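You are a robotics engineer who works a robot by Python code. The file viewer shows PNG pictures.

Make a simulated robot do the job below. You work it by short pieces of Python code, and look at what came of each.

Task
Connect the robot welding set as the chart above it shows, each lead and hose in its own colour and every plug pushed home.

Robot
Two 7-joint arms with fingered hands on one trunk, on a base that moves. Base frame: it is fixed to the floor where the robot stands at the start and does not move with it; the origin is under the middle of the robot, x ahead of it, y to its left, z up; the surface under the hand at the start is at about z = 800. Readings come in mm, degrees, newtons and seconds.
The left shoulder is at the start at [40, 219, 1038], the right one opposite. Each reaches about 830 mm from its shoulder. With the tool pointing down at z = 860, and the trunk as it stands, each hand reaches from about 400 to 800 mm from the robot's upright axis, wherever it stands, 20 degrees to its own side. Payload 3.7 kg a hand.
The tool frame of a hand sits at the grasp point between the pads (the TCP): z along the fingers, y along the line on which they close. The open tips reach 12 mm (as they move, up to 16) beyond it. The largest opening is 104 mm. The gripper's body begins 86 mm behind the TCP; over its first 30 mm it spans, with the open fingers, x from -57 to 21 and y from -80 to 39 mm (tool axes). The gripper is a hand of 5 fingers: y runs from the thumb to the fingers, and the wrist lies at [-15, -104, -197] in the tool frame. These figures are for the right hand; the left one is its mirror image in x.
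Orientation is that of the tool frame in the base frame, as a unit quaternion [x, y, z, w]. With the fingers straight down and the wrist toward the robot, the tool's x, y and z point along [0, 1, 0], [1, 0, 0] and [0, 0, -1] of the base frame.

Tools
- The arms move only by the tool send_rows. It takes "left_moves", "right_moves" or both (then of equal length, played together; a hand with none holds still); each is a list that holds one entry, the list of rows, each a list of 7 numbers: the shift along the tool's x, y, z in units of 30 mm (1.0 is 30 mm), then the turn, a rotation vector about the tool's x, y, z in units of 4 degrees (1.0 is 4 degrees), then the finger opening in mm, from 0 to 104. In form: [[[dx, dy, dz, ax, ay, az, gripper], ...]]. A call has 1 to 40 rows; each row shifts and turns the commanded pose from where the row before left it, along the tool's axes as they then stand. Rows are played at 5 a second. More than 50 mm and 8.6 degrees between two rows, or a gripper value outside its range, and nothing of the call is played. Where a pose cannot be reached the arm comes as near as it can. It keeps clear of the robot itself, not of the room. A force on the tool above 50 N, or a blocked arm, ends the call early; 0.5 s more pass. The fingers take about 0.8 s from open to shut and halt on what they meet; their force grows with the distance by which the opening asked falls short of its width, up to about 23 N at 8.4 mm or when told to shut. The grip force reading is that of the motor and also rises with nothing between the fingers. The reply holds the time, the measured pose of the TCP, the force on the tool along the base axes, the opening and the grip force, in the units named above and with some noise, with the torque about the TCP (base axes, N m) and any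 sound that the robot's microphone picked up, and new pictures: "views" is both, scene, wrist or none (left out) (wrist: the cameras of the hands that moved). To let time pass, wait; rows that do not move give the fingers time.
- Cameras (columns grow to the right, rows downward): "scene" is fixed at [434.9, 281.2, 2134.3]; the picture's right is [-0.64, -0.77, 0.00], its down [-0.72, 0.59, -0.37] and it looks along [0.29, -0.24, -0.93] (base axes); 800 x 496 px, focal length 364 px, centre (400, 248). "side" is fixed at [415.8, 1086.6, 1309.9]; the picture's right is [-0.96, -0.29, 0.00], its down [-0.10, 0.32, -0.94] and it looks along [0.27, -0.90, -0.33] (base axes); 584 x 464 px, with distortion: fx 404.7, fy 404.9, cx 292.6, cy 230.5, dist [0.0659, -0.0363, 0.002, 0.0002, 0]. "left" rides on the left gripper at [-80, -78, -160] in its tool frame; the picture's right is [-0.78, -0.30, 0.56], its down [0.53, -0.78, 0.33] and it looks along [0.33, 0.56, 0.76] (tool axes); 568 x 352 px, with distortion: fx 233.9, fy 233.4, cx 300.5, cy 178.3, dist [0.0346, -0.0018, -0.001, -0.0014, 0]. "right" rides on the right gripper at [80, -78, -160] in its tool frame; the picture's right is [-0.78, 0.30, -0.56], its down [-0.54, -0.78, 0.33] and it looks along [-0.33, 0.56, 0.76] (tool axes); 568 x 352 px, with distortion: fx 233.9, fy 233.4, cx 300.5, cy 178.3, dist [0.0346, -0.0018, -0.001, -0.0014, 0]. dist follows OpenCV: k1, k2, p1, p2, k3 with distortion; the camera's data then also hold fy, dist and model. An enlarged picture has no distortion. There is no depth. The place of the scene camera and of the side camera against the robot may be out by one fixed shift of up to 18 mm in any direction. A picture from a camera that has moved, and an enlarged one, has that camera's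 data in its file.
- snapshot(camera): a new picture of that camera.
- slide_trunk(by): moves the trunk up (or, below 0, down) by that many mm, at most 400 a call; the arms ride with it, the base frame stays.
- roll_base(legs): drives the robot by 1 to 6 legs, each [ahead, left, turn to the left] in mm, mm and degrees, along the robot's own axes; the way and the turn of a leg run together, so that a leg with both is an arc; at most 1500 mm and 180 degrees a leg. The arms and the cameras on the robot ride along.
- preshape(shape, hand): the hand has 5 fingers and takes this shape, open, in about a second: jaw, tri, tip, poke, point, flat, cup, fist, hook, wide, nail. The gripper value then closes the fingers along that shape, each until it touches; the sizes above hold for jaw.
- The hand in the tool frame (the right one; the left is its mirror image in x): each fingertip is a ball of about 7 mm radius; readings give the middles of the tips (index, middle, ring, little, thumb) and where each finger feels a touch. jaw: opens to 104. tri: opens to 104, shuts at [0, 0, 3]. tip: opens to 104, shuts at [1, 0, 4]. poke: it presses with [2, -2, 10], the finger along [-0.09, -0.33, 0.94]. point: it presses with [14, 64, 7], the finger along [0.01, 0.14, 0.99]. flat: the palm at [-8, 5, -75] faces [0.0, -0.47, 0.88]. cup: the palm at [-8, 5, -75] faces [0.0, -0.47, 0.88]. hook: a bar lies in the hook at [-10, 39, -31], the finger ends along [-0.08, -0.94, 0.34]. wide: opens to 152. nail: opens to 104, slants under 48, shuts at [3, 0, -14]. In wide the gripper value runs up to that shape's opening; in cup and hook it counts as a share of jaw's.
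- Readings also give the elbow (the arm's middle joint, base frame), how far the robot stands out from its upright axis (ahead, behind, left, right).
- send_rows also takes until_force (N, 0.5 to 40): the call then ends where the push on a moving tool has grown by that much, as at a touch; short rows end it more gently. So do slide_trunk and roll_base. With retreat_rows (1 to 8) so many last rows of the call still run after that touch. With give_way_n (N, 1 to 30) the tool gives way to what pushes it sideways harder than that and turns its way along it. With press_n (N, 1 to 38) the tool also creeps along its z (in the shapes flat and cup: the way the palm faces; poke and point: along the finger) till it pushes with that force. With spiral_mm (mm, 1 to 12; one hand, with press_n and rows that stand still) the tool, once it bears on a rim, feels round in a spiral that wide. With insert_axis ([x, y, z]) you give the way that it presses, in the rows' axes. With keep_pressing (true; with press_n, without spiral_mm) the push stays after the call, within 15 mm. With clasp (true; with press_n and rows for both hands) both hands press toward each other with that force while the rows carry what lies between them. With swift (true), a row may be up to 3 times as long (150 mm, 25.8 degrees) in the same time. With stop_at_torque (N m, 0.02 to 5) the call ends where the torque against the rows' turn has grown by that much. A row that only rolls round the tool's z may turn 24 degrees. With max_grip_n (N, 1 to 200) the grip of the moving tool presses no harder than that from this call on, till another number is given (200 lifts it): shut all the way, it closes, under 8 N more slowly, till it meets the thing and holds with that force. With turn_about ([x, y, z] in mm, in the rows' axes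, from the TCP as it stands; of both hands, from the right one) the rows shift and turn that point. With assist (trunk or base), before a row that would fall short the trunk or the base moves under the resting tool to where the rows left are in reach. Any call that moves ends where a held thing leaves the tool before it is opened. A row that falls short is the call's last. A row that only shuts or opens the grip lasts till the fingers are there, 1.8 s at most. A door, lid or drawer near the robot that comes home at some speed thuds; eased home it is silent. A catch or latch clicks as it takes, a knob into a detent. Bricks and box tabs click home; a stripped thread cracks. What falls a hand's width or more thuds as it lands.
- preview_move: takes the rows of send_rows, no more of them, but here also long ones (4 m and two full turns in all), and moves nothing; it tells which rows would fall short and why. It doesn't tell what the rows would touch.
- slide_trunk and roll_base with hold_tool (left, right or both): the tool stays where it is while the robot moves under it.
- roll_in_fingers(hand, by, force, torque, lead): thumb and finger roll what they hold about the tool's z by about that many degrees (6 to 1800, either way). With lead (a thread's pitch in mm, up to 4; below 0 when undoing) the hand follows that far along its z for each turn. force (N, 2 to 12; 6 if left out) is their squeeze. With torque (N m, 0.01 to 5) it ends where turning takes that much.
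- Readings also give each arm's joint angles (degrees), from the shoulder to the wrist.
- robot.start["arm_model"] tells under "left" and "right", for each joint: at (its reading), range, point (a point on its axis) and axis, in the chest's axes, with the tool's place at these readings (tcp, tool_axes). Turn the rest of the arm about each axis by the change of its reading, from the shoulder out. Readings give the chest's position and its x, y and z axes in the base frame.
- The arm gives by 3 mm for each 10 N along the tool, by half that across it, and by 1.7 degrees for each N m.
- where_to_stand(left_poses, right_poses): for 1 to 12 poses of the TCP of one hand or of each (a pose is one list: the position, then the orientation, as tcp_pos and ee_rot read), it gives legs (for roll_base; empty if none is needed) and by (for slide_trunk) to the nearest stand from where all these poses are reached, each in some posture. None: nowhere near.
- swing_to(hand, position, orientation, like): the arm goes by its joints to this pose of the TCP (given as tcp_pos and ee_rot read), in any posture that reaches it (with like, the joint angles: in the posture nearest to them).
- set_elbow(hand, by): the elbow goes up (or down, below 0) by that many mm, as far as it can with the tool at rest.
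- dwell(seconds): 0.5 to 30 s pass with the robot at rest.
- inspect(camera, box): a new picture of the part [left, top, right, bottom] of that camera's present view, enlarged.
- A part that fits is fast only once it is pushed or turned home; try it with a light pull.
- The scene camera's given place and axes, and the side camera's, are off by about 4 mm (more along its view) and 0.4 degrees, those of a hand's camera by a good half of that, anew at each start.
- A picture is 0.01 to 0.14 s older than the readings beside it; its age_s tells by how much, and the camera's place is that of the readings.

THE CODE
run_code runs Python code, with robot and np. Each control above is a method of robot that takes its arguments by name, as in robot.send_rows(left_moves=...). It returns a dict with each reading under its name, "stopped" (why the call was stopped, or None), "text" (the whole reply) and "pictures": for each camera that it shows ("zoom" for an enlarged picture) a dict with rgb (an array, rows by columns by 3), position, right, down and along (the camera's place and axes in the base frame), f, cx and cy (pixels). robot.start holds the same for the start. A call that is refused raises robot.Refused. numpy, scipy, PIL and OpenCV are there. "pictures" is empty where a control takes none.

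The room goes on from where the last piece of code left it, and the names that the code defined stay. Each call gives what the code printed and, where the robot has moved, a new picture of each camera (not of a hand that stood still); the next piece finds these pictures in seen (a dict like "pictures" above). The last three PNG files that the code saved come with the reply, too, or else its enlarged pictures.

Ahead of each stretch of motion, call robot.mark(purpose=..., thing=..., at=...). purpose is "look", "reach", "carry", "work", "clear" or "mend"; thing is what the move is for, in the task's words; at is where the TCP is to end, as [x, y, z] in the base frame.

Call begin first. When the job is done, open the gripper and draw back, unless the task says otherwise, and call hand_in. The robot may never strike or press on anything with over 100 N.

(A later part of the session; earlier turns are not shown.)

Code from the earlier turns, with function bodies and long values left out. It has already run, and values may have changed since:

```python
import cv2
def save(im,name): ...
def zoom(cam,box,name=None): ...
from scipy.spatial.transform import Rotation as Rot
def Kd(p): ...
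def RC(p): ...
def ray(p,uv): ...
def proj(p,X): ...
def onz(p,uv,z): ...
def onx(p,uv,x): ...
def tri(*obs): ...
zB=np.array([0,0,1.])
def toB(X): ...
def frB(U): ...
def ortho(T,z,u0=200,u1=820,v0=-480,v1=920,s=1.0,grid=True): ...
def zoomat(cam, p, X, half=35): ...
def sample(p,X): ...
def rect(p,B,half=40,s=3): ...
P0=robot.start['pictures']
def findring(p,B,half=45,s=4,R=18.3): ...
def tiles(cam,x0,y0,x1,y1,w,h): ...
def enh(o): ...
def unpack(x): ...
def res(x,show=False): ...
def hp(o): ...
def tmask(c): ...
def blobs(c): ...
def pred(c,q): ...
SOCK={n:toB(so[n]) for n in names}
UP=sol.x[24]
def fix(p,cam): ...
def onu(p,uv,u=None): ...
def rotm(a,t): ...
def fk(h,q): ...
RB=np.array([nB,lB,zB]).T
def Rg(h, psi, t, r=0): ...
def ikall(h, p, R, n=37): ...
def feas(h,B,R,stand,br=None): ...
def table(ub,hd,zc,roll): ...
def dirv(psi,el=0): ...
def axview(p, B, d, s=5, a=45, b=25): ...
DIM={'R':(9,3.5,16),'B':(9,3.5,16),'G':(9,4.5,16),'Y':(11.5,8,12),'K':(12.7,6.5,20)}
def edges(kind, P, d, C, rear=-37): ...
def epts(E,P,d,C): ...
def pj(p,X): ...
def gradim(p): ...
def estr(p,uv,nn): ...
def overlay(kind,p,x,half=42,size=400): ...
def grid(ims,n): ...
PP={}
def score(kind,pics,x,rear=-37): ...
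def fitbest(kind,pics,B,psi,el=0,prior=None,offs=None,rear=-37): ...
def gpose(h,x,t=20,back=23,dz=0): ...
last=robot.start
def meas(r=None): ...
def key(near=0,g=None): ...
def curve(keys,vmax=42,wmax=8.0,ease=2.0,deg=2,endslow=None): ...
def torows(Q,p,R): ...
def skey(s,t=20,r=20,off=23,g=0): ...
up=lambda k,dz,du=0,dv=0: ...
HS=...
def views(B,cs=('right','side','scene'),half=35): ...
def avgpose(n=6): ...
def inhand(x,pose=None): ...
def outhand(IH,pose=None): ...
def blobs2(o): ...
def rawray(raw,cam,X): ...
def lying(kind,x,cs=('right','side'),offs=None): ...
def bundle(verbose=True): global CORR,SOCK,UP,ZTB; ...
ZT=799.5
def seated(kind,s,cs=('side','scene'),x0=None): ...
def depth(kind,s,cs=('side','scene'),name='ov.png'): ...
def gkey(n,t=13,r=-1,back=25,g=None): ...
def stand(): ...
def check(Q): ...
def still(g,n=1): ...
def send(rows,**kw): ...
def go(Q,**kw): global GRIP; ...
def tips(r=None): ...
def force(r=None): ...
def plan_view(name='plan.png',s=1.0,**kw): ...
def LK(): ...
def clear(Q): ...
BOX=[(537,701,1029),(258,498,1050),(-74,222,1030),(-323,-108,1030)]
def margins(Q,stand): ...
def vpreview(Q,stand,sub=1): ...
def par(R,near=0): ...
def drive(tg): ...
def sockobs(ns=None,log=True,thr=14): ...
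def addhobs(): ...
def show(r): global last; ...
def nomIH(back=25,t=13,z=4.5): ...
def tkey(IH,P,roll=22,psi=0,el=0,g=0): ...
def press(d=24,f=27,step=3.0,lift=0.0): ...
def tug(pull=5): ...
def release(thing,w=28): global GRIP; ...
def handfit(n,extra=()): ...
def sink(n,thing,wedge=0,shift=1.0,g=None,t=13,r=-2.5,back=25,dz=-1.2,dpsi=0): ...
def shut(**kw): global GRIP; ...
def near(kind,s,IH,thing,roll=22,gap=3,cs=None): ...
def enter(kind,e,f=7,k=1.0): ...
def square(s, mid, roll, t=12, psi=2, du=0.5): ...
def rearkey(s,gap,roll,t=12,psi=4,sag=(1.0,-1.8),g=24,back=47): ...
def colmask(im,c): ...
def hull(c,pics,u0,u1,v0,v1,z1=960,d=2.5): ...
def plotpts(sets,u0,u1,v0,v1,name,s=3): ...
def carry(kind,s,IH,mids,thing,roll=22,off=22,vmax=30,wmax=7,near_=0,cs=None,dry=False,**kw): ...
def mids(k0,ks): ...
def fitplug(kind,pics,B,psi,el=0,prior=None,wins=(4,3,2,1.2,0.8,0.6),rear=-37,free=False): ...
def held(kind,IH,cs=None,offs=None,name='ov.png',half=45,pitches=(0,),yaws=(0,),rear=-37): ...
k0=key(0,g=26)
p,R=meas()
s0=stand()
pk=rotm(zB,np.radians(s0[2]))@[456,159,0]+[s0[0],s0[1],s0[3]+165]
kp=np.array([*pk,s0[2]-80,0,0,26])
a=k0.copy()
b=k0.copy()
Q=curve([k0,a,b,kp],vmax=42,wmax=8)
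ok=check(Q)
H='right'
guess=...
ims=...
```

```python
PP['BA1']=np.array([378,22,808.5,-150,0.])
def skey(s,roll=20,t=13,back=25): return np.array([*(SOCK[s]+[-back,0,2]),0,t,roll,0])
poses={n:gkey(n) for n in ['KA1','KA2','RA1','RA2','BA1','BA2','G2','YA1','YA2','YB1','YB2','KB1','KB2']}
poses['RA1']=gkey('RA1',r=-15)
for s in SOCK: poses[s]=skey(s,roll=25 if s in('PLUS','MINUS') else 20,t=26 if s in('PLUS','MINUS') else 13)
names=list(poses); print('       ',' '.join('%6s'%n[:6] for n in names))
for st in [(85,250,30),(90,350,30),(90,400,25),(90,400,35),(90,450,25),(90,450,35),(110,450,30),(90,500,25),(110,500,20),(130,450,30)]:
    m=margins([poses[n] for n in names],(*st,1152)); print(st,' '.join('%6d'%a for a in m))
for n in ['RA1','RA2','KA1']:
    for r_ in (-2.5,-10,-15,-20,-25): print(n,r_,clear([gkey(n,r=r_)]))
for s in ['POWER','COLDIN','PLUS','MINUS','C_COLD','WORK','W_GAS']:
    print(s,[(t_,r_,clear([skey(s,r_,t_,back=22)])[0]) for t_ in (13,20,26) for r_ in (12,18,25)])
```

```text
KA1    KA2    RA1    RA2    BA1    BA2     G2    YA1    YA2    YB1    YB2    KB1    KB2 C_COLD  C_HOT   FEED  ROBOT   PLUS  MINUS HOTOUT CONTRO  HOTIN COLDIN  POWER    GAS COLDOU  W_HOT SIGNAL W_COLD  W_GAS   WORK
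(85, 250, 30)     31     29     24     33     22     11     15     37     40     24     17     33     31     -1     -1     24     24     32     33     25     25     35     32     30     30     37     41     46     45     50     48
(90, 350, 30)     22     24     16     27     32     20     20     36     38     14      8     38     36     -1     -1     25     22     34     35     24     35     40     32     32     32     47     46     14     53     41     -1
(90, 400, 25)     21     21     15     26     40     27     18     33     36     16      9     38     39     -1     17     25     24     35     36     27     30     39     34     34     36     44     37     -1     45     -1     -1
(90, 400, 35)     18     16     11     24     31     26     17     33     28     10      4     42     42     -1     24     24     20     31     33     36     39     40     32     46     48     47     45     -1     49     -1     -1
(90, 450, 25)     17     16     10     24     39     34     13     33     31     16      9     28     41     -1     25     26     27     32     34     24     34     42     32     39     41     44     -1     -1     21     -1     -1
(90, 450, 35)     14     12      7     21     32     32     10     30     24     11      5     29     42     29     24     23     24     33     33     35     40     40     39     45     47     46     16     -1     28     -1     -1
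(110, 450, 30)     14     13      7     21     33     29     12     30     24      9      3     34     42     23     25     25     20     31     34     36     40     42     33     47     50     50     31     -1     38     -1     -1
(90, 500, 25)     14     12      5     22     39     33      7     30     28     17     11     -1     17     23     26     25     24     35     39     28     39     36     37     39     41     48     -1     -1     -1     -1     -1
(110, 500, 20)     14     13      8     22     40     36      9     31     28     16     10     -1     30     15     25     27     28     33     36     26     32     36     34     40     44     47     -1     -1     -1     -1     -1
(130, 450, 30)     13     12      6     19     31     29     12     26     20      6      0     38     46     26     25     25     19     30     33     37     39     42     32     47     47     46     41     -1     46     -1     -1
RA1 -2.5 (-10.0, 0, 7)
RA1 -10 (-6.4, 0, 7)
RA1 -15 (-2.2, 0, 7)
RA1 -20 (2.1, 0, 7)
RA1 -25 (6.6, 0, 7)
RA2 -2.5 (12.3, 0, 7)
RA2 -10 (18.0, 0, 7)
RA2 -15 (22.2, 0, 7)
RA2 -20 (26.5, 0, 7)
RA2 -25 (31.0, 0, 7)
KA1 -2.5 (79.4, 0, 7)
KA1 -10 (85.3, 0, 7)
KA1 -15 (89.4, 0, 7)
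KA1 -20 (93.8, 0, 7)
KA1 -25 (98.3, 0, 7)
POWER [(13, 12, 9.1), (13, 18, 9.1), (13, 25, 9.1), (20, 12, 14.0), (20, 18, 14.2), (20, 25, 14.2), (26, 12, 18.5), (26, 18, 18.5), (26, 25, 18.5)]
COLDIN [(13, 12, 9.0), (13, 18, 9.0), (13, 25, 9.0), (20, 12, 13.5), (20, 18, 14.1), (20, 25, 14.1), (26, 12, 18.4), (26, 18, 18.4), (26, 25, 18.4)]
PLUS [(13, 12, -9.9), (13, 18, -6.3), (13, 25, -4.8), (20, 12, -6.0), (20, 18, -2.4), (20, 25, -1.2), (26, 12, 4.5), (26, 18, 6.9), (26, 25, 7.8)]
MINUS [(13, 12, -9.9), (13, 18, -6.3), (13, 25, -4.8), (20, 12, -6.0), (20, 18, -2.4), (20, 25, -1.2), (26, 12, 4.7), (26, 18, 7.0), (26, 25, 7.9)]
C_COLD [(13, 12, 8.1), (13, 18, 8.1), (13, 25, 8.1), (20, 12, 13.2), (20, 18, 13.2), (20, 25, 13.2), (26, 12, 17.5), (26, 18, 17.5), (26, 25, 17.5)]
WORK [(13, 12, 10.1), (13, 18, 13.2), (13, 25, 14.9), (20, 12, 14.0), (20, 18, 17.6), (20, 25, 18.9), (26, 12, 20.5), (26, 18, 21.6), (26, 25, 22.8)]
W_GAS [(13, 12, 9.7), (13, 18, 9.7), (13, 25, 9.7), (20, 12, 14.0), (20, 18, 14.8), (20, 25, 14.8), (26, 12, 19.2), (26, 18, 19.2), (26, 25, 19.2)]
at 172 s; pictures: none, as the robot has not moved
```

```python
grp=[gkey('KA1',t=22),gkey('KA2',t=26),gkey('RA1',r=-22),gkey('RA2'),gkey('BA1'),gkey('BA2'),skey('POWER'),skey('COLDIN'),skey('HOTOUT'),skey('C_HOT'),skey('PLUS',25,26),skey('C_COLD',15),up(skey('C_COLD',15),0,15,0)]
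res=[]
import time; t0=time.time()
for u_ in (70,120,170):
  for v_ in (420,460,500):
    for h_ in (15,25,35):
      for z_ in (1152,):
        m=margins(grp,(u_,v_,h_,z_)); res.append((min(m),(u_,v_,h_,z_),m))
for a in sorted(res,reverse=True)[:8]: print(a)
print(time.time()-t0)
for z_ in (1100,1152,1200): print(z_,margins(grp,(110,470,25,z_)))
print(feas(H,grp[2][:3],Rg(H,*grp[2][3:6]),(110,470,25,1152),1))
print([j['range'] for j in robot.start['arm_model']['right']['joints']] if 'joints' in robot.start['arm_model']['right'] else robot.start['arm_model']['right'])
```

```text
(-1, (170, 500, 35, 1152), [-1, -1, 2, 11, 38, 36, 35, 34, 32, 22, 25, 25, 25])
(-1, (170, 500, 25, 1152), [-1, -1, -1, 14, 32, 31, 45, 39, 37, 25, 29, 26, 25])
(-1, (170, 500, 15, 1152), [2, -1, 2, 19, 39, 34, 37, 35, 25, 27, 34, 11, 8])
(-1, (170, 460, 35, 1152), [-1, -1, 3, 14, 37, 28, 37, 31, 29, 25, 28, 24, 23])
(-1, (170, 460, 25, 1152), [1, -1, 2, 18, 31, 26, 41, 29, 35, 25, 29, 19, 17])
(-1, (170, 460, 15, 1152), [6, -1, 5, 21, 39, 27, 33, 32, 25, 24, 31, -1, -1])
(-1, (170, 420, 35, 1152), [2, -1, 5, 17, 32, 21, 33, 29, 27, 24, 25, 24, 24])
(-1, (170, 420, 25, 1152), [6, 1, 6, 22, 31, 19, 38, 29, 32, 25, 30, -1, -1])
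0.9100725650787354
1100 [13, 7, 7, 28, 31, 31, 36, 28, 32, 24, 28, -1, -1]
1152 [5, -1, 2, 21, 37, 31, 34, 33, 28, 24, 32, -1, -1]
1200 [-1, -1, 12, 17, 44, 39, 46, 38, 29, 28, 35, -1, -1]
(array([  94.1,   31.3, -138. ,  100.3, -161.6,   71.4,  -33.4]), array([ 554.5,  266.8, 1157.4]), np.float64(2.3535188752427416))
{'at': [127.82, 41.9, -65.28, 84.54, -91.99, 115.2, -137.65], 'range': [[-66.0, 170.0], [-23.0, 147.0], [-147.0, 147.0], [2.0, 144.0], [-164.0, 164.0], [-115.0, 115.0], [-172.0, 172.0]], 'point': [[38.6, -150.2, 0.7], [38.6, -218.7, 0.7], [94.5, -282.3, 44.3], [229.3, -417.0, 159.9], [266.5, -374.4, 237.2], [321.6, -253.0, 385.1], [354.8, -253.1, 341.2]], 'axis': [[0.0, -1.0, 0.0004], [0.6142, -0.0003, -0.7891], [0.5874, -0.6676, 0.4574], [-0.7783, -0.3111, 0.5454], [0.2767, 0.6098, 0.7427], [-0.5363, 0.7393, -0.4072], [0.6037, -0.0012, -0.7972]], 'slides': [False, False, False, False, False, False, False], 'tcp': [426.5, -238.3, 188.1], 'tool_axes': [[0.0011, 1.0, -0.0007], [1.0, -0.0011, 0.0024], [0.0024, -0.0007, -1.0]]}
at 172 s; pictures: none, as the robot has not moved
```

```python
grp=[gkey('KA1',t=14),gkey('KA2',t=25),gkey('RA1',r=-22),gkey('RA2'),gkey('BA1'),gkey('BA2'),skey('POWER'),skey('COLDIN'),skey('HOTOUT'),skey('PLUS',25,26),up(skey('C_HOT'),0,15,0),up(skey('C_COLD',15),0,15,0)]
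res=[]
for u_ in (50,85,120):
  for v_ in (250,300,350,400,440,480):
    for h_ in (15,25,35,45):
      for z_ in (1060,1100,1152):
        m=margins(grp,(u_,v_,h_,z_)); res.append((m,(u_,v_,h_,z_)))
for n_ in (12,11,10):
    print(n_)
    for a in sorted(res,key=lambda a:-min(a[0][:n_]))[:7]: print('  ',a)
```

```text
12
   ([18, 11, 11, 31, 34, 33, 36, 36, 38, 26, 19, 8], (50, 440, 45, 1060))
   ([16, 10, 8, 30, 36, 29, 39, 35, 30, 26, 22, 13], (120, 480, 25, 1060))
   ([16, 9, 7, 28, 28, 33, 38, 38, 39, 28, 16, 19], (50, 480, 45, 1060))
   ([19, 7, 6, 27, 32, 31, 43, 30, 33, 28, 23, 13], (120, 480, 25, 1100))
   ([11, 5, 11, 28, 34, 30, 33, 34, 34, 24, 18, 20], (85, 440, 45, 1060))
   ([16, 9, 5, 29, 36, 35, 38, 38, 31, 24, 20, 20], (85, 480, 35, 1060))
   ([11, 5, 5, 24, 32, 20, 32, 34, 31, 23, 18, 20], (120, 400, 45, 1100))
11
   ([25, 18, 16, 34, 29, 16, 34, 24, 24, 27, 16, -1], (120, 400, 25, 1060))
   ([23, 16, 13, 32, 34, 20, 37, 35, 29, 25, 19, -1], (85, 400, 35, 1060))
   ([21, 14, 12, 33, 26, 14, 35, 35, 28, 25, 16, -1], (85, 350, 45, 1060))
   ([23, 12, 12, 28, 28, 16, 38, 37, 32, 28, 20, -1], (85, 350, 45, 1100))
   ([24, 13, 12, 29, 31, 18, 29, 28, 24, 30, 18, -1], (120, 400, 25, 1100))
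   ([25, 18, 12, 34, 31, 31, 28, 28, 21, 30, 17, -1], (120, 480, 15, 1060))
   ([18, 11, 11, 31, 34, 33, 36, 36, 38, 26, 19, 8], (50, 440, 45, 1060))
10
   ([34, 29, 20, 31, 35, 25, 30, 28, 26, 25, -1, -1], (50, 350, 15, 1060))
   ([34, 25, 20, 40, 34, 21, 28, 25, 22, 29, -1, -1], (50, 350, 25, 1060))
   ([34, 24, 19, 30, 33, 27, 31, 31, 26, 25, -1, -1], (50, 350, 15, 1100))
   ([34, 27, 19, 40, 33, 31, 31, 31, 24, 34, -1, -1], (50, 400, 15, 1060))
   ([32, 23, 19, 33, 34, 21, 30, 30, 25, 29, -1, -1], (85, 350, 15, 1100))
   ([31, 24, 20, 36, 31, 18, 30, 31, 24, 32, -1, -1], (50, 300, 25, 1100))
   ([30, 19, 18, 33, 35, 23, 35, 34, 28, 31, -1, -1], (50, 300, 25, 1152))
at 172 s; pictures: none, as the robot has not moved
```

```python
z=fix(zoom('side',[380,120,584,440]),'side'); im=z['rgb'].copy(); s0=stand()
for u_ in (72,122,172,222,266):
    for z_ in range(300,1250,10):
        uv=pj(z,frB([u_,s0[1],z_])[None])[0]; cv2.circle(im,(int(uv[0]),int(uv[1])),2 if z_%100==0 else 1,(255,255,0) if z_!=800 else (255,0,0),-1)
save(im,'prof.png')
z0=fix(P0['side'],'side'); im=cv2.resize(z0['rgb'],None,fx=2,fy=2)
for u_ in (0,50,100,150,200,266):
    for z_ in range(300,1250,10):
        uv=pj(z0,frB([u_,0,z_])[None])[0]*2; cv2.circle(im,(int(uv[0]),int(uv[1])),2 if z_%100==0 else 1,(255,255,0) if z_!=800 else (255,0,0),-1)
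save(im,'prof0.png'); print(s0)
```

```text
(np.float64(75.31624689281146), np.float64(-150.39186465358114), np.float64(-18.27266902870587), np.float64(1151.8))
at 172 s; pictures: prof.png, prof0.png
```

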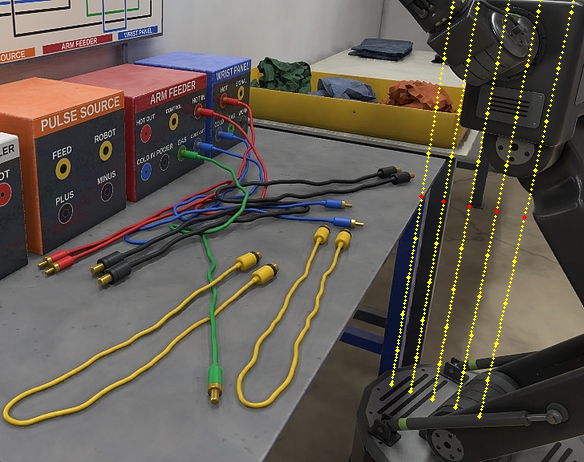

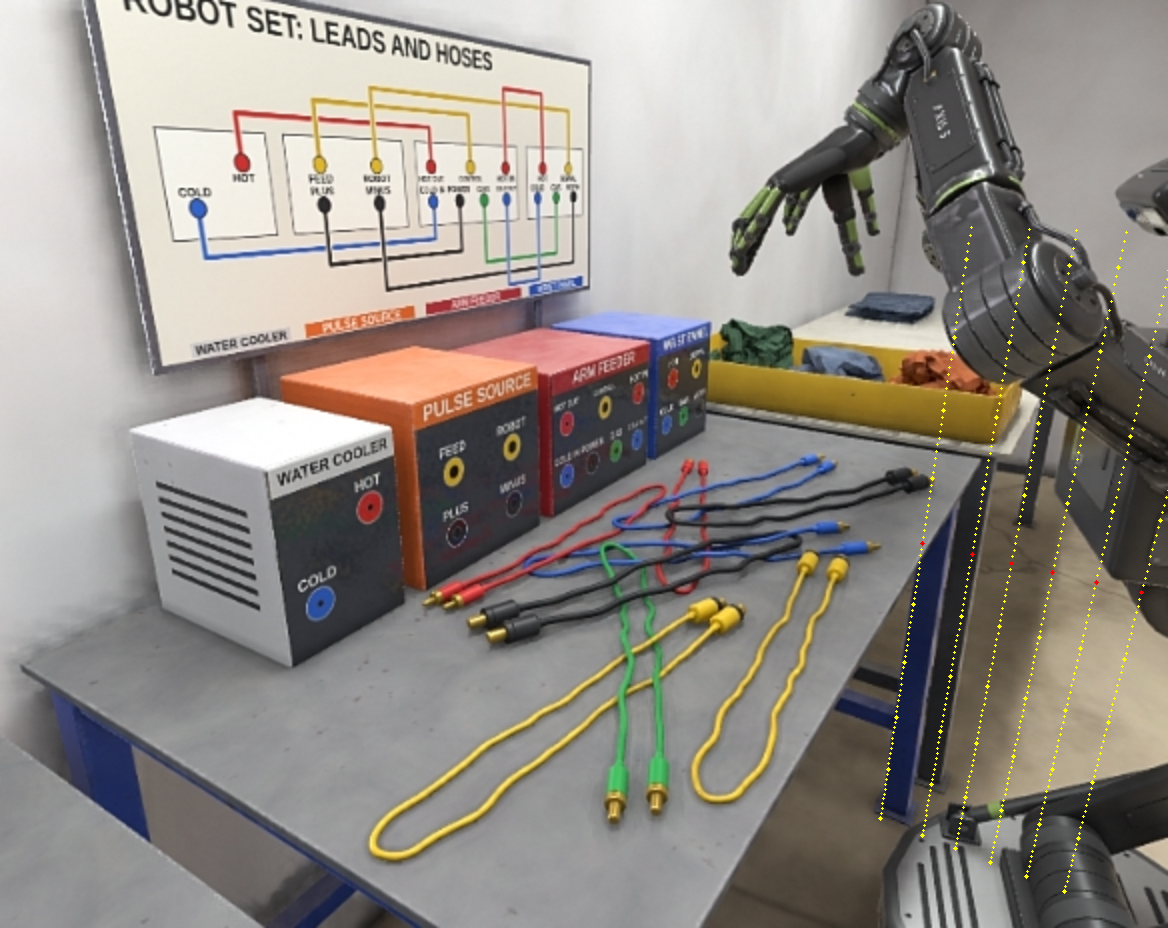

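```python
def kk(u,v,z,ps,t=13,r=10): return np.array([u,v,z,ps,t,r,28.])
def seqs():
    return {'KA1':[kk(650,150,1000,20),kk(640,400,920,70),up(gkey('KA1',t=14),30),gkey('KA1',t=14),kk(620,380,920,60),skey('POWER')],
     'BA1':[skey('POWER'),kk(600,80,960,-40),kk(450,50,900,-120),gkey('BA1'),kk(450,50,900,-120),kk(620,160,920,-20),skey('COLDIN')],
     'RA1':[skey('COLDIN'),kk(680,300,930,40),up(gkey('RA1',r=-22),30),gkey('RA1',r=-22),gkey('RA2'),kk(660,400,920,60),skey('HOTOUT')],
     'RA2':[skey('HOTOUT'),kk(680,400,930,60),gkey('RA2'),kk(680,600,920,60),kk(680,620,950,30),up(skey('C_HOT'),0,15),kk(650,520,920,60),up(gkey('KA2',t=25),30),gkey('KA2',t=25),kk(650,480,900,50,25),skey('PLUS',25,26)],
     'BA2':[skey('PLUS',25,26),kk(600,250,960,-40),kk(450,100,900,-130),gkey('BA2'),kk(420,150,900,-150),kk(550,400,920,-40),kk(640,680,900,20),up(skey('C_COLD',15),0,15)]}
for st in [(110,400,28,1065),(120,480,25,1065),(105,470,30,1065)]:
    print(st,margins(grp,st))
    for n,S in seqs().items(): print('  ',n,vpreview(S,st)[:330])
```

```text
(110, 400, 28, 1065) [25, 17, 13, 33, 30, 17, 36, 27, 26, 29, 18, -1]
   KA1 every row is in reach
   BA1 right hand would fall short: row 2, 3, 4, 5, 6 (row 2: joint 6 at its end (1 is at the shoulder); short by 90.0 mm and 21.0 degrees; another posture of the arm reaches the last pose; with assist the robot looks for a place from which the rows are in reach)
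   RA1 every row is in reach
   RA2 every row is in reach
   BA2 right hand would fall short: row 3, 4, 8 (row 3: joint 3, 6 at its end (1 is at the shoulder); short by 77.0 mm and 32.0 degrees; no clear posture reaches the last pose from here; it does with the base 100.0 mm ahead and 0.0 to the left; it does with the tool turned by [-10.0, -28.0, -1.0] degrees about the base axes; with assis
(120, 480, 25, 1065) [17, 10, 7, 29, 36, 29, 39, 34, 31, 26, 22, 13]
   KA1 every row is in reach
   BA1 every row is in reach
   RA1 every row is in reach
   RA2 every row is in reach
   BA2 right hand would fall short: row 3, 4, 5, 6 (row 3: joint 3, 6 at its end (1 is at the shoulder); short by 171.0 mm and 69.0 degrees; another posture of the arm reaches the last pose; with assist the robot looks for a place from which the rows are in reach)
(105, 470, 30, 1065) [16, 10, 8, 30, 39, 30, 41, 36, 31, 27, 19, 18]
   KA1 every row is in reach
   BA1 every row is in reach
   RA1 every row is in reach
   RA2 every row is in reach
   BA2 right hand would fall short: row 3, 4, 5, 6 (row 3: joint 3, 6 at its end (1 is at the shoulder); short by 220.0 mm and 89.0 degrees; another posture of the arm reaches the last pose; with assist the robot looks for a place from which the rows are in reach)
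at 172 s; pictures: scene, side
```

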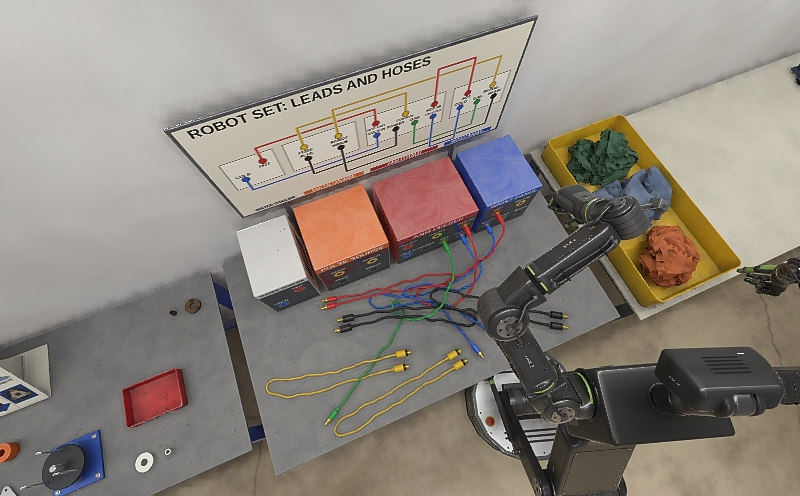

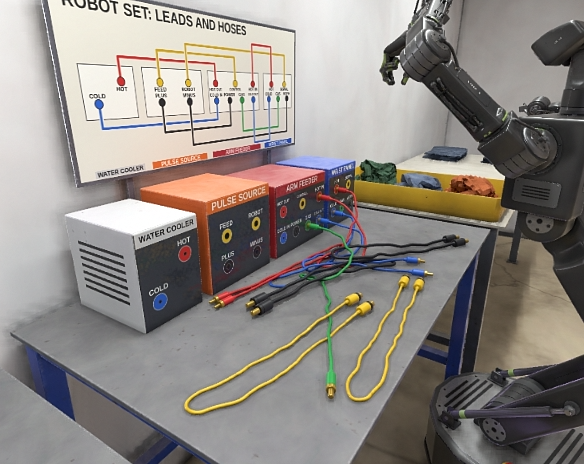

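```python
st=(110,475,28,1075)
print(margins(grp,st))
for z_ in (870,930):
  for ps in (-150,-120,-90,-60,-30,0):
    print('z',z_,'psi',ps)
    for u_ in (450,520,590,660): print('   u',u_,margins([kk(u_,v_,z_,ps,13,5) for v_ in range(0,700,80)],st))
```

```text
[17, 10, 6, 28, 37, 30, 42, 36, 31, 27, 20, 16]
z 870 psi -150
   u 450 [33, 38, 26, 18, 14, 15, 20, 26, 27]
   u 520 [29, 30, 32, 34, 30, 31, 36, 34, 35]
   u 590 [20, 26, 29, 33, 28, 35, 37, 42, 40]
   u 660 [-1, 16, 23, 20, 24, 29, 33, 33, 31]
z 870 psi -120
   u 450 [43, 32, 23, 17, 17, 20, 28, 38, 40]
   u 520 [35, 33, 29, 31, 28, 28, 32, 36, 34]
   u 590 [26, 27, 26, 26, 18, 24, 26, 27, 25]
   u 660 [9, 16, 19, 17, 16, 17, 19, 17, -1]
z 870 psi -90
   u 450 [32, 22, 15, 13, 15, 22, 30, 33, 31]
   u 520 [40, 31, 23, 23, 19, 22, 23, 25, 22]
   u 590 [39, 32, 23, 20, 16, 18, 21, 20, 12]
   u 660 [28, 29, 27, 19, 13, 12, 11, 8, -1]
z 870 psi -60
   u 450 [20, 10, 5, 5, 9, 18, 25, 25, 22]
   u 520 [33, 24, 20, 19, 17, 16, 19, 19, 16]
   u 590 [36, 27, 23, 21, 14, 15, 16, 15, 8]
   u 660 [40, 29, 20, 17, 10, 12, 12, 7, -1]
z 870 psi -30
   u 450 [10, -1, -1, -1, 1, 11, 24, 24, 16]
   u 520 [21, 12, 8, 8, 13, 17, 20, 20, 16]
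   u 590 [35, 27, 23, 22, 16, 15, 17, 16, 11]
   u 660 [35, 30, 22, 19, 11, 14, 15, 12, 5]
z 870 psi 0
   u 450 [5, -1, -1, -1, -1, 1, 16, 22, 16]
   u 520 [15, 4, -1, -1, 2, 11, 20, 21, 19]
   u 590 [26, 18, 12, 12, 15, 16, 18, 19, 18]
   u 660 [34, 32, 28, 24, 17, 14, 16, 15, 14]
z 930 psi -150
   u 450 [28, 30, 27, 19, 15, 16, 21, 25, 27]
   u 520 [22, 27, 28, 31, 31, 32, 33, 32, 33]
   u 590 [13, 20, 25, 26, 31, 30, 32, 37, 38]
   u 660 [-1, 11, 19, 23, 20, 23, 29, 29, 27]
z 930 psi -120
   u 450 [37, 32, 23, 18, 18, 21, 29, 39, 37]
   u 520 [31, 32, 26, 24, 27, 26, 27, 31, 31]
   u 590 [21, 24, 24, 22, 22, 19, 24, 25, 22]
   u 660 [4, 13, 15, 15, 12, 15, 15, 13, -1]
z 930 psi -90
   u 450 [33, 23, 16, 14, 16, 22, 25, 28, 26]
   u 520 [40, 31, 20, 20, 18, 18, 23, 22, 19]
   u 590 [36, 32, 23, 17, 14, 12, 15, 14, 7]
   u 660 [24, 26, 24, 19, 13, 9, 8, 1, -1]
z 930 psi -60
   u 450 [21, 11, 6, 6, 10, 19, 23, 23, 20]
   u 520 [34, 25, 19, 18, 17, 16, 19, 18, 12]
   u 590 [35, 25, 19, 16, 13, 11, 13, 10, 3]
   u 660 [39, 30, 22, 13, 10, 6, 6, 3, -1]
z 930 psi -30
   u 450 [11, 1, -1, -1, 2, 12, 21, 21, 14]
   u 520 [22, 13, 9, 9, 14, 12, 15, 15, 14]
   u 590 [34, 25, 20, 17, 13, 9, 12, 11, 9]
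   u 660 [35, 25, 20, 18, 12, 8, 9, 7, -1]
z 930 psi 0
   u 450 [7, -1, -1, -1, -1, 2, 16, 25, 16]
   u 520 [16, 6, -1, -1, 3, 12, 16, 18, 16]
   u 590 [24, 18, 13, 13, 16, 13, 16, 17, 14]
   u 660 [31, 30, 28, 20, 16, 15, 16, 17, 13]
at 172 s; pictures: none, as the robot has not moved
```

```python
for st in [(110,475,28,1075),(110,475,28,1110),(100,455,35,1110),(90,450,35,1152)]:
    print(st,margins(grp,st))
    for nm,mid in [('a',[kk(600,430,900,-30,15,15),kk(540,330,900,-100,13,5),kk(460,150,880,-150,13,0)]),('b',[kk(660,300,900,0,13,20),kk(620,100,900,-40,13,10),kk(480,30,880,-120,13,0)]),('c',[kk(600,480,900,-60,13,10),kk(540,400,900,-140,13,0),kk(480,200,880,-165,13,0)])]:
        S=[kk(660,200,920,0,13,20),skey('PLUS',25,26)]+mid+[gkey('BA2')]+mid[::-1]+[kk(620,620,880,-10,13,15),up(skey('C_COLD',15),0,15)]
        print('  ',nm,vpreview(S,st)[:200])
```

```text
(110, 475, 28, 1075) [17, 10, 6, 28, 37, 30, 42, 36, 31, 27, 20, 16]
   a every row is in reach
   b right hand would fall short: row 4, 5, 6, 7, 8, 9 (row 4: joint 6 at its end (1 is at the shoulder); short by 78.0 mm and 16.0 degrees; another posture of the arm reaches the last pose; with assist th
   c every row is in reach
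(110, 475, 28, 1110) [17, 5, 4, 24, 32, 33, 44, 33, 33, 29, 22, 14]
   a every row is in reach
   b every row is in reach
   c every row is in reach
(100, 455, 35, 1110) [17, 4, 3, 24, 37, 31, 41, 40, 33, 31, 23, 23]
   a every row is in reach
   b every row is in reach
   c every row is in reach
(90, 450, 35, 1152) [13, -1, 1, 21, 32, 32, 45, 39, 35, 33, 23, -1]
   a right hand would fall short: row 11 (row 11: the arm is stretched; short by 8.0 mm and 1.0 degrees; no clear posture reaches the last pose from here; it does with the base 100.0 mm ahead and 0.0 to th
   b right hand would fall short: row 11 (row 11: the arm is stretched; short by 8.0 mm and 1.0 degrees; no clear posture reaches the last pose from here; it does with the base 100.0 mm ahead and 0.0 to th
   c right hand would fall short: row 11 (row 11: the arm is stretched; short by 8.0 mm and 1.0 degrees; the last pose is in reach with the trunk moved by -100.0 mm; with assist the robot looks for a place
at 172 s; pictures: scene, side
```

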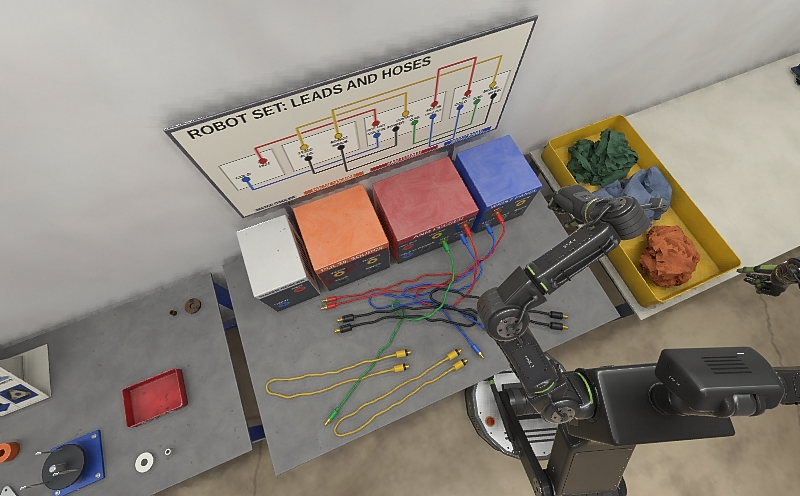

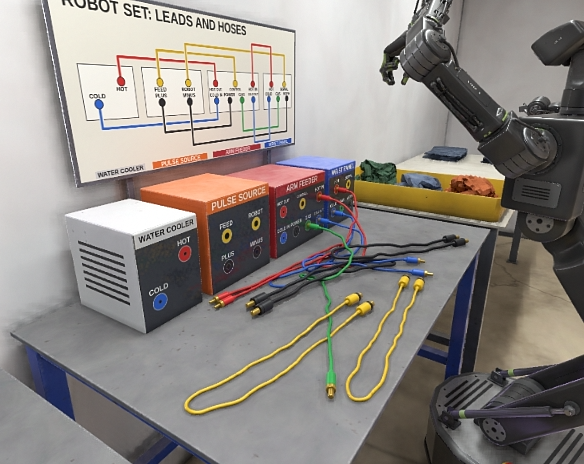

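```python
s0=stand(); st=(110,475,28,1075)
def move_pt(X,st):
    return rotm(zB,np.radians(st[2]-s0[2]))@(X-[s0[0],s0[1],s0[3]])+[st[0],st[1],st[3]]
el=toB(last['left_elbow']); tc=toB(last['left_tcp_pos']); Rl=RB.T@Rot.from_quat(last['left_ee_rot']).as_matrix(); wr=tc+Rl@[15,-104,-197]
sh=rotm(zB,np.radians(s0[2]))@[40,219,0]+[s0[0],s0[1],s0[3]]
pts=[move_pt(X,st) for X in (sh,el,wr,tc)]; print(pts)
C=toB(fix(P0['side'],'side')['position']); Cs=toB(fix(P0['scene'],'scene')['position']); print(C,Cs)
def segd(a,b,c,d):
    s=np.linspace(0,1,60)[:,None]; A=a+(b-a)*s; B_=c+(d-c)*s; return np.linalg.norm(A[:,None]-B_[None],axis=2).min()
for n,X in list(SOCK.items())+[(n,PP[n][:3]) for n in ('KA1','RA1','BA1','BA2','G2')]:
    print(n,[int(segd(C,X-[20,0,0],pts[i],pts[i+1])) for i in range(3)],[int(segd(Cs,X-[20,0,0],pts[i],pts[i+1])) for i in range(3)])
```

```text
[array([  42.5,  687.1, 1075. ]), array([ 125.4,  906.3, 1290. ]), array([ 346.4,  778.7, 1438.2]), array([ 436.9,  830. , 1240.6])]
[  93.7 1159.7 1301.4] [ 340.4  395.  2126.9]
C_COLD [196, 196, 177] [578, 322, 313]
C_HOT [179, 179, 124] [614, 358, 358]
FEED [158, 158, 111] [663, 421, 421]
ROBOT [142, 142, 115] [708, 476, 476]
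PLUS [164, 164, 145] [650, 416, 416]
MINUS [149, 149, 142] [692, 468, 468]
HOTOUT [127, 126, 128] [760, 534, 534]
CONTROL [115, 115, 141] [802, 577, 577]
HOTIN [105, 104, 153] [843, 616, 616]
COLDIN [133, 133, 148] [742, 523, 523]
POWER [126, 126, 153] [769, 552, 552]
GAS [118, 118, 159] [796, 579, 579]
COLDOUT [112, 112, 166] [823, 603, 603]
W_HOT [94, 94, 165] [887, 655, 655]
SIGNAL [87, 86, 173] [916, 680, 680]
W_COLD [103, 103, 175] [861, 637, 637]
W_GAS [97, 97, 180] [883, 656, 656]
WORK [93, 93, 185] [904, 673, 673]
KA1 [164, 164, 192] [559, 364, 364]
RA1 [178, 178, 177] [599, 369, 369]
BA1 [82, 92, 276] [646, 556, 556]
BA2 [84, 96, 285] [598, 531, 531]
G2 [169, 169, 300] [305, 250, 250]
at 172 s; pictures: none, as the robot has not moved
```

```python
def legs_for(tgs):
    x,y,hd=last['robot x, y, heading']; h=stand()[2]; P=np.array([x,y,0.]); L=[]
    for tg in tgs:
        th=np.radians(tg[2]-h); Pn=frB([tg[0],tg[1],0]); d=rotm(zB,-np.radians(hd))@(Pn-P)
        V=np.array([[np.sin(th),-(1-np.cos(th))],[1-np.cos(th),np.sin(th)]])/th if abs(th)>1e-3 else np.eye(2); leg=np.linalg.solve(V,d[:2])
        L.append([float(leg[0]),float(leg[1]),float(np.degrees(th))]); P=Pn; hd+=np.degrees(th); h=tg[2]
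    return L
L=legs_for([(75,160,5),(106,470,28)]); print(L)
robot.mark(purpose='reach',thing='black lead plug',at=frB(up(gkey('KA1',t=14),30)[:3]).tolist())
r=show(robot.roll_base(legs=L)); print(np.array(stand()))
if not r['stopped']:
    r=show(robot.slide_trunk(by=float(1072-stand()[3]))); print(np.array(stand()))
    T=plan_view('plan.png',s=1.1)
```

```text
[[-31.097207133209686, 306.3241748294482, 23.27266902870587], [118.56262885133074, 290.37537905150674, 23.0]]
t 176.1 stopped: None | tcp [ 668.6  166.8 1012.1] [-0.9 13.2 24.7] | F [ 0.6 -1.   0.4] | w 28.2 g 0.1 | q [  83.   97.  -69.  109. -102.  103.  -44.]
[ 106.6  469.3   28.7 1153.7]
t 177.7 stopped: None | tcp [669.  166.6 929.1] [-0.9 13.3 24.8] | F [-0.3  0.4 -0.5] | w 28.2 g 0.1 | q [  83.   97.  -70.  109. -102.  102.  -44.]
[ 106.3  469.4   28.7 1071.8]
at 178 s; pictures: scene, right, left, side, plan.png
```

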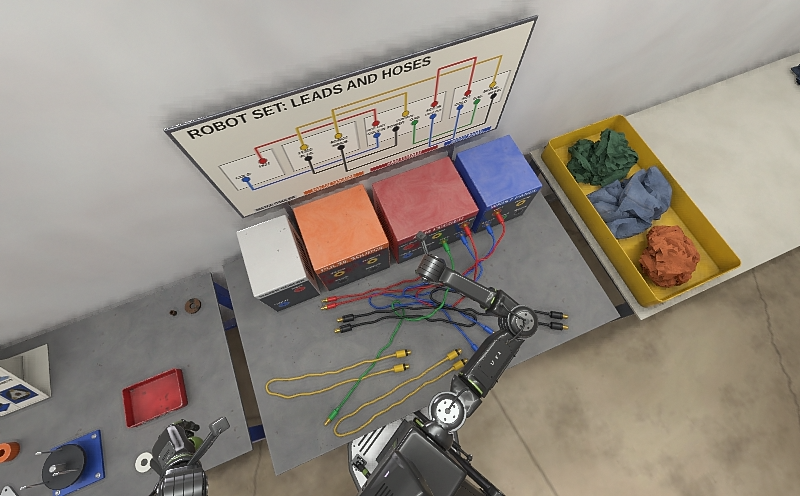

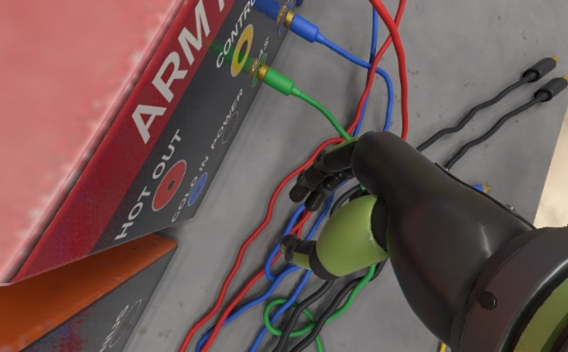

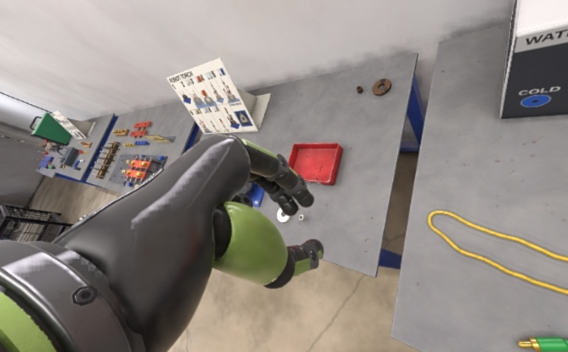

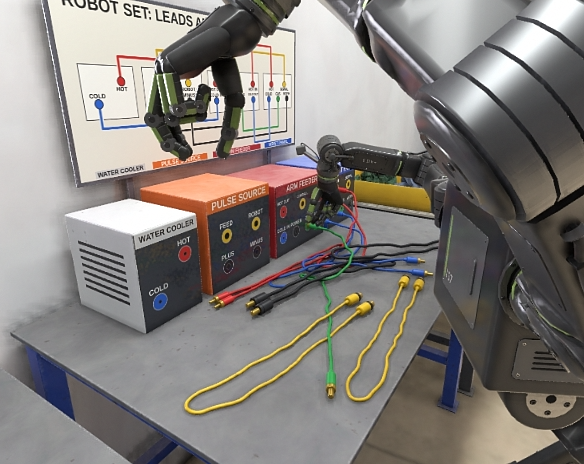

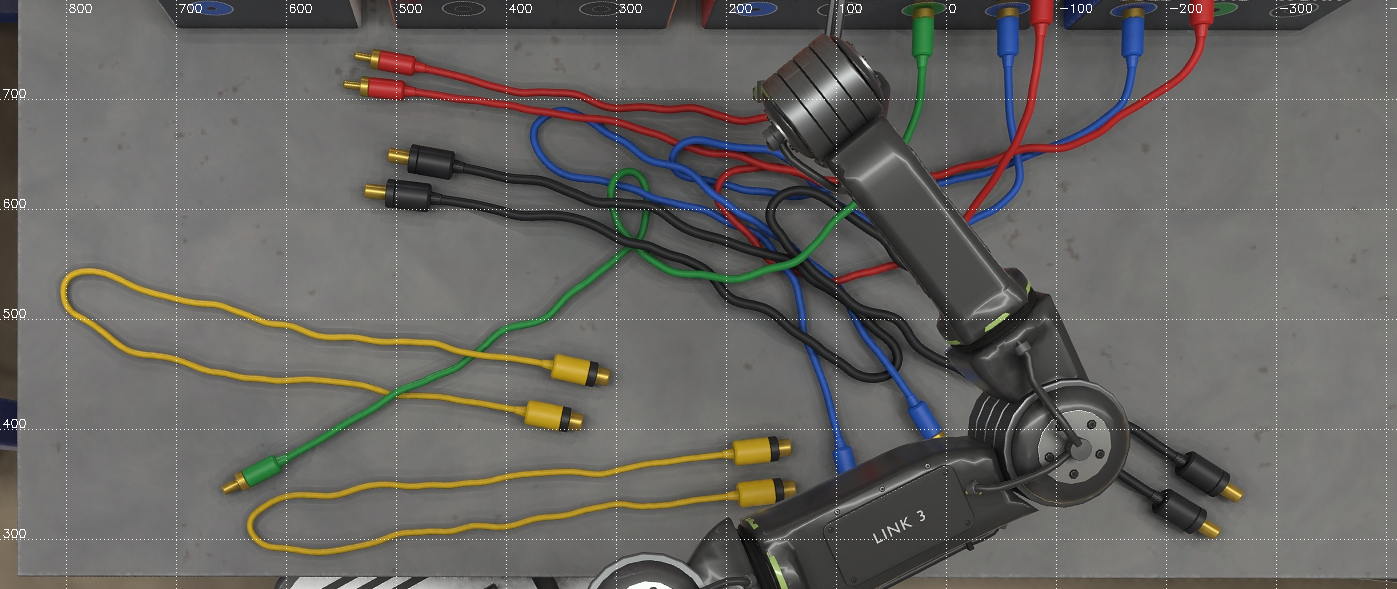

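```python
def hover(n,mids,thing,h=34,g=None,t=14,r=-2.5,wedge=0,back=25,near_=0,vmax=42,**kw):
    k=gkey(n,t=t,r=r,g=g,back=back); k[:3]+=Rg(H,k[3],0)[:,1]*wedge; k0=key(near_); hv=up(k,h)
    Q=curve([k0]+mids(k0,hv)+[hv],vmax=vmax)
    if not check(np.vstack([Q,[k]])): return None
    print('path clearance',clear(Q)); robot.mark(purpose='reach',thing=thing,at=frB(k[:3]).tolist())
    r=go(Q,**kw)
    if not r['stopped']: return handfit(n)
x=hover('KA1',lambda a,b:[kk(640,330,915,40,13,12),up(b,40,0,-15)],'black lead plug',h=36,g=31,t=16,wedge=5)
```

```text
15 rows; clear (74.8, 11, 7) margin 14 [31, 28, 23, 18, 16, 14, 15, 17] | every row is in reach
path clearance (74.8, 11, 7)
t 180.8 stopped: None | tcp [647.4 463.2 848.6] [79.4 15.7 -2.1] | F [ 0.5  0.8 -0.6] | w 31.5 g 0.0 | q [  73.   65.  -79.  128. -140.   86.  -72.]
KA1 was [645.4 487.  812.5  79.7  -0.4] now [646.7 486.5 812.3  79.6  -0.8] (86, 92) 2.33
at 181 s; pictures: scene, right, side, ov.png
```

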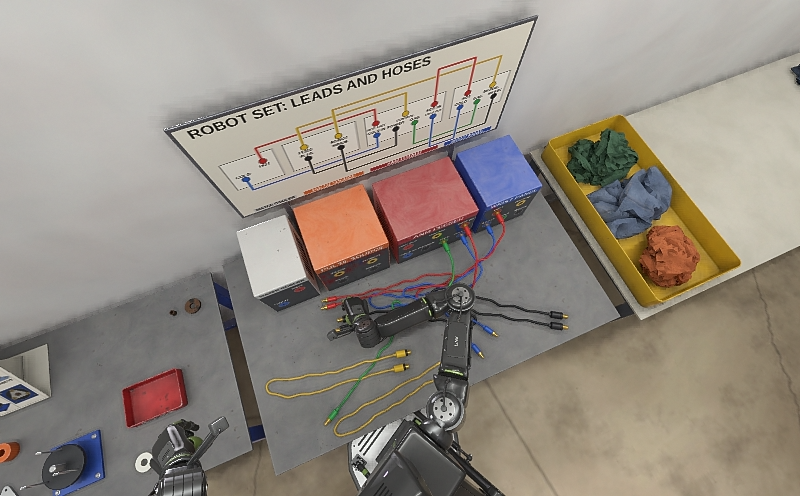

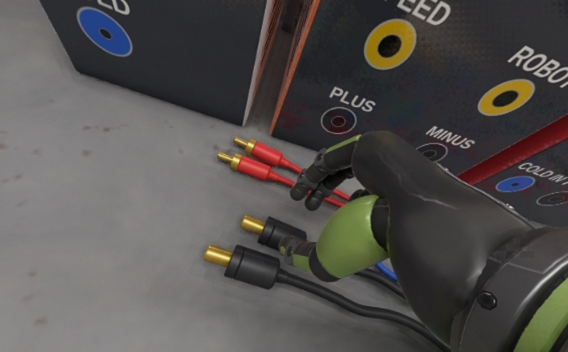

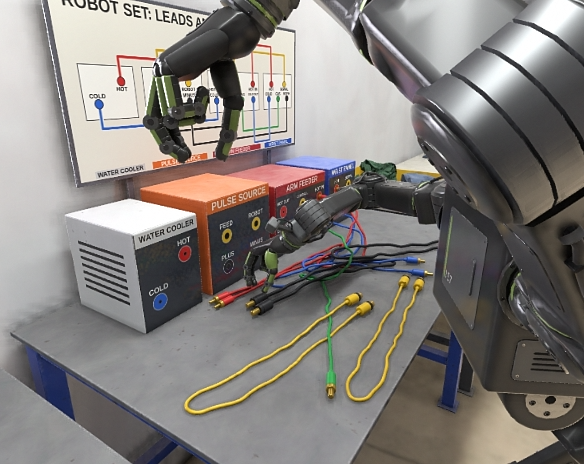

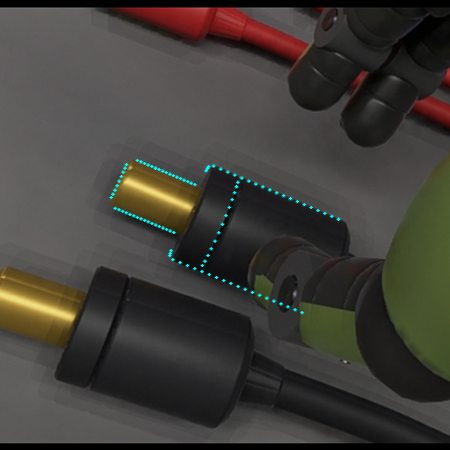

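```python
k=sink('KA1','black lead plug',wedge=5,shift=0,g=31,t=16,back=25,dz=0)
x=handfit('KA1',extra=('side',)); print(inhand(x,meas()))
```

```text
t 182.3 stopped: None | tcp [641.1 462.3 814.8] [79.9 16.1 -2.7] | F [ 0.8 -0.4  0.4] | w 31.2 g 0.0 | q [  68.   65.  -82.  128. -147.   82.  -69.]
   > right_touch: [-, -, -, -, [0.7, -32.7, -0.5]]
aim [642.2 461.9 814.   79.6  16.   -2.5  31. ]
tips z [813.9 809.6 810.7] tool [[9.5, 21.5, 4.7], [-9.5, 20.9, 3.7], [0.1, -23.6, 3.2]]
KA1 was [646.7 486.5 812.3  79.6  -0.8] now [648.8 487.1 811.6  79.2  -2.3] (90, 93) 2.12
(array([23.9,  3.1, 10.4]), array([0.9, 0. , 0.3]))
at 182 s; pictures: scene, right, side, ov.png
```

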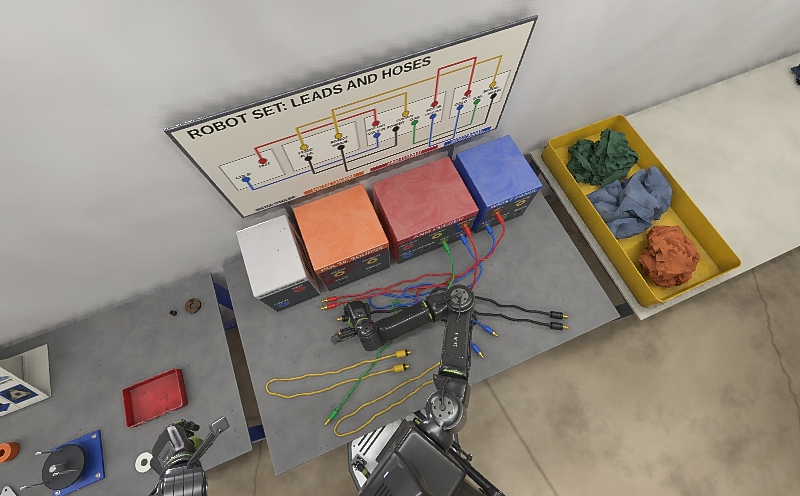

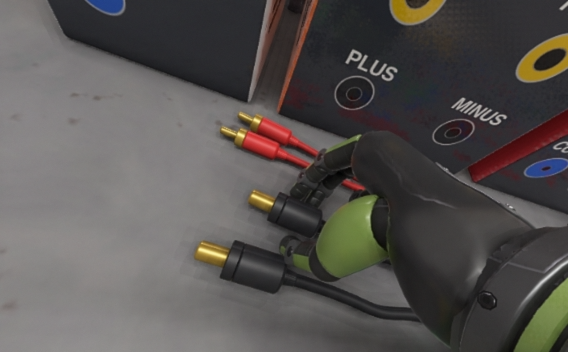

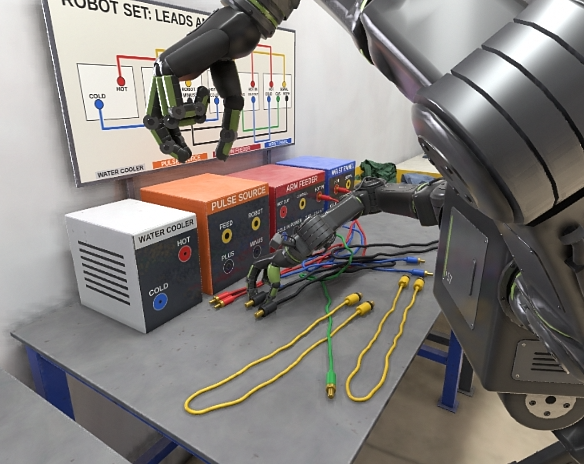

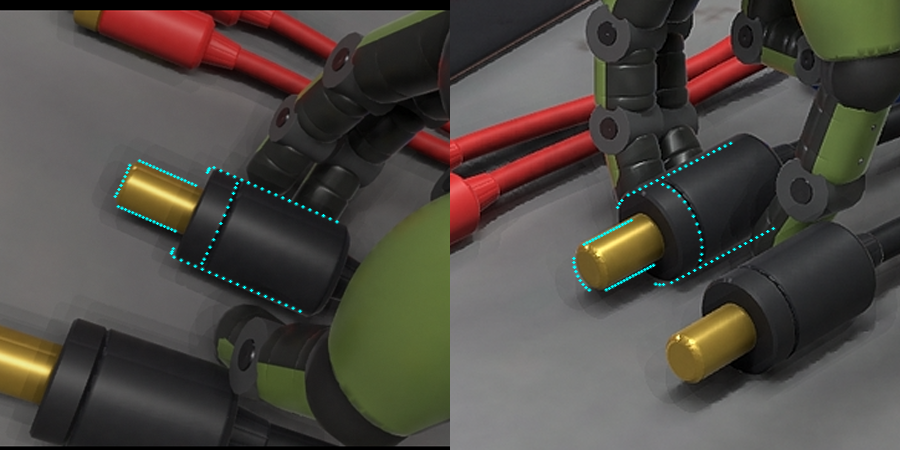

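```python
r=shut()
x=PP['KA1']; x,IH,V=held('K',inhand(x,meas()),cs=('right','side'),offs=[(0,0,0),(0,-2,0)])
if last['right_gripper_width']>14:
    x,IH,V=carry('K','POWER',IH,lambda a,b:[up(a,70,0,-15),kk(640,300,905,45,14,8)*[1,1,1,1,1,1,0],up(b,25,-35,10)],'black lead plug to POWER',roll=15,off=22,near_=80)
```

```text
t 183.7 stopped: None | tcp [640.8 462.  814.4] [79.9 16.1 -2.7] | F [-0.4  0.5 -0.9] | w 19.0 g 23.1 | q [  68.   65.  -82.  128. -147.   82.  -69.]
   > right_mean force: [0.37, 0.12, 0.36]
   > right_touch: [[9.1, 12.2, 4.0], [-7.8, 10.5, 0.6], -, -, [-0.3, -11.3, 0.3]]
tips z [813.7 809.4 811.7] tool [[9.0, 18.0, 4.2], [-8.6, 14.3, 3.4], [0.5, -16.2, 2.2]]
held [647.7 485.6 811.8  78.9  -8.7] (172, 183) 2.24 hand off [-0.8  0.5 -1. ] in hand [22.7  2.5  9.4] pitch 24.8 yaw 0.5 mid [ 0.   2.3 -1.1]
19 rows; clear (1.9, 18, 7) margin 12 [15, 13, 12, 12, 14, 16, 18, 23, 31, 44] | every row is in reach
path clearance (50.4, 17, 0) home clearance (11.9, 0, 7)
t 187.8 stopped: None | tcp [698.2 110.1 861.4] [ 0.4 24.6 14.8] | F [0.5 1.6 0.3] | w 7.1 g 22.5 | q [  71.  102.  -77.  111. -120.   84.  -37.]
   > right_touch: [[9.4, 16.3, -16.1], [-3.3, 17.2, -16.8], -, -, [0.2, -3.8, -10.0]]
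tips z [858.8 859.2 863.6] tool [[6.8, 8.8, 3.5], [-7.6, -0.3, -0.9], [1.6, -1.8, -1.3]]
aim [698.  111.7 859.1   0.6  25.   15.    0. ]
held [724.7 104.4 864.   -7.3   4.2] (104, 124) 1.33 hand off [ 0.4  1.6 -1.3] in hand [25.7  5.1  7.3] pitch 18.6 yaw 6.4 mid [-0.   2.1 -1.3]
at 188 s; pictures: scene, right, side, ov.png
```

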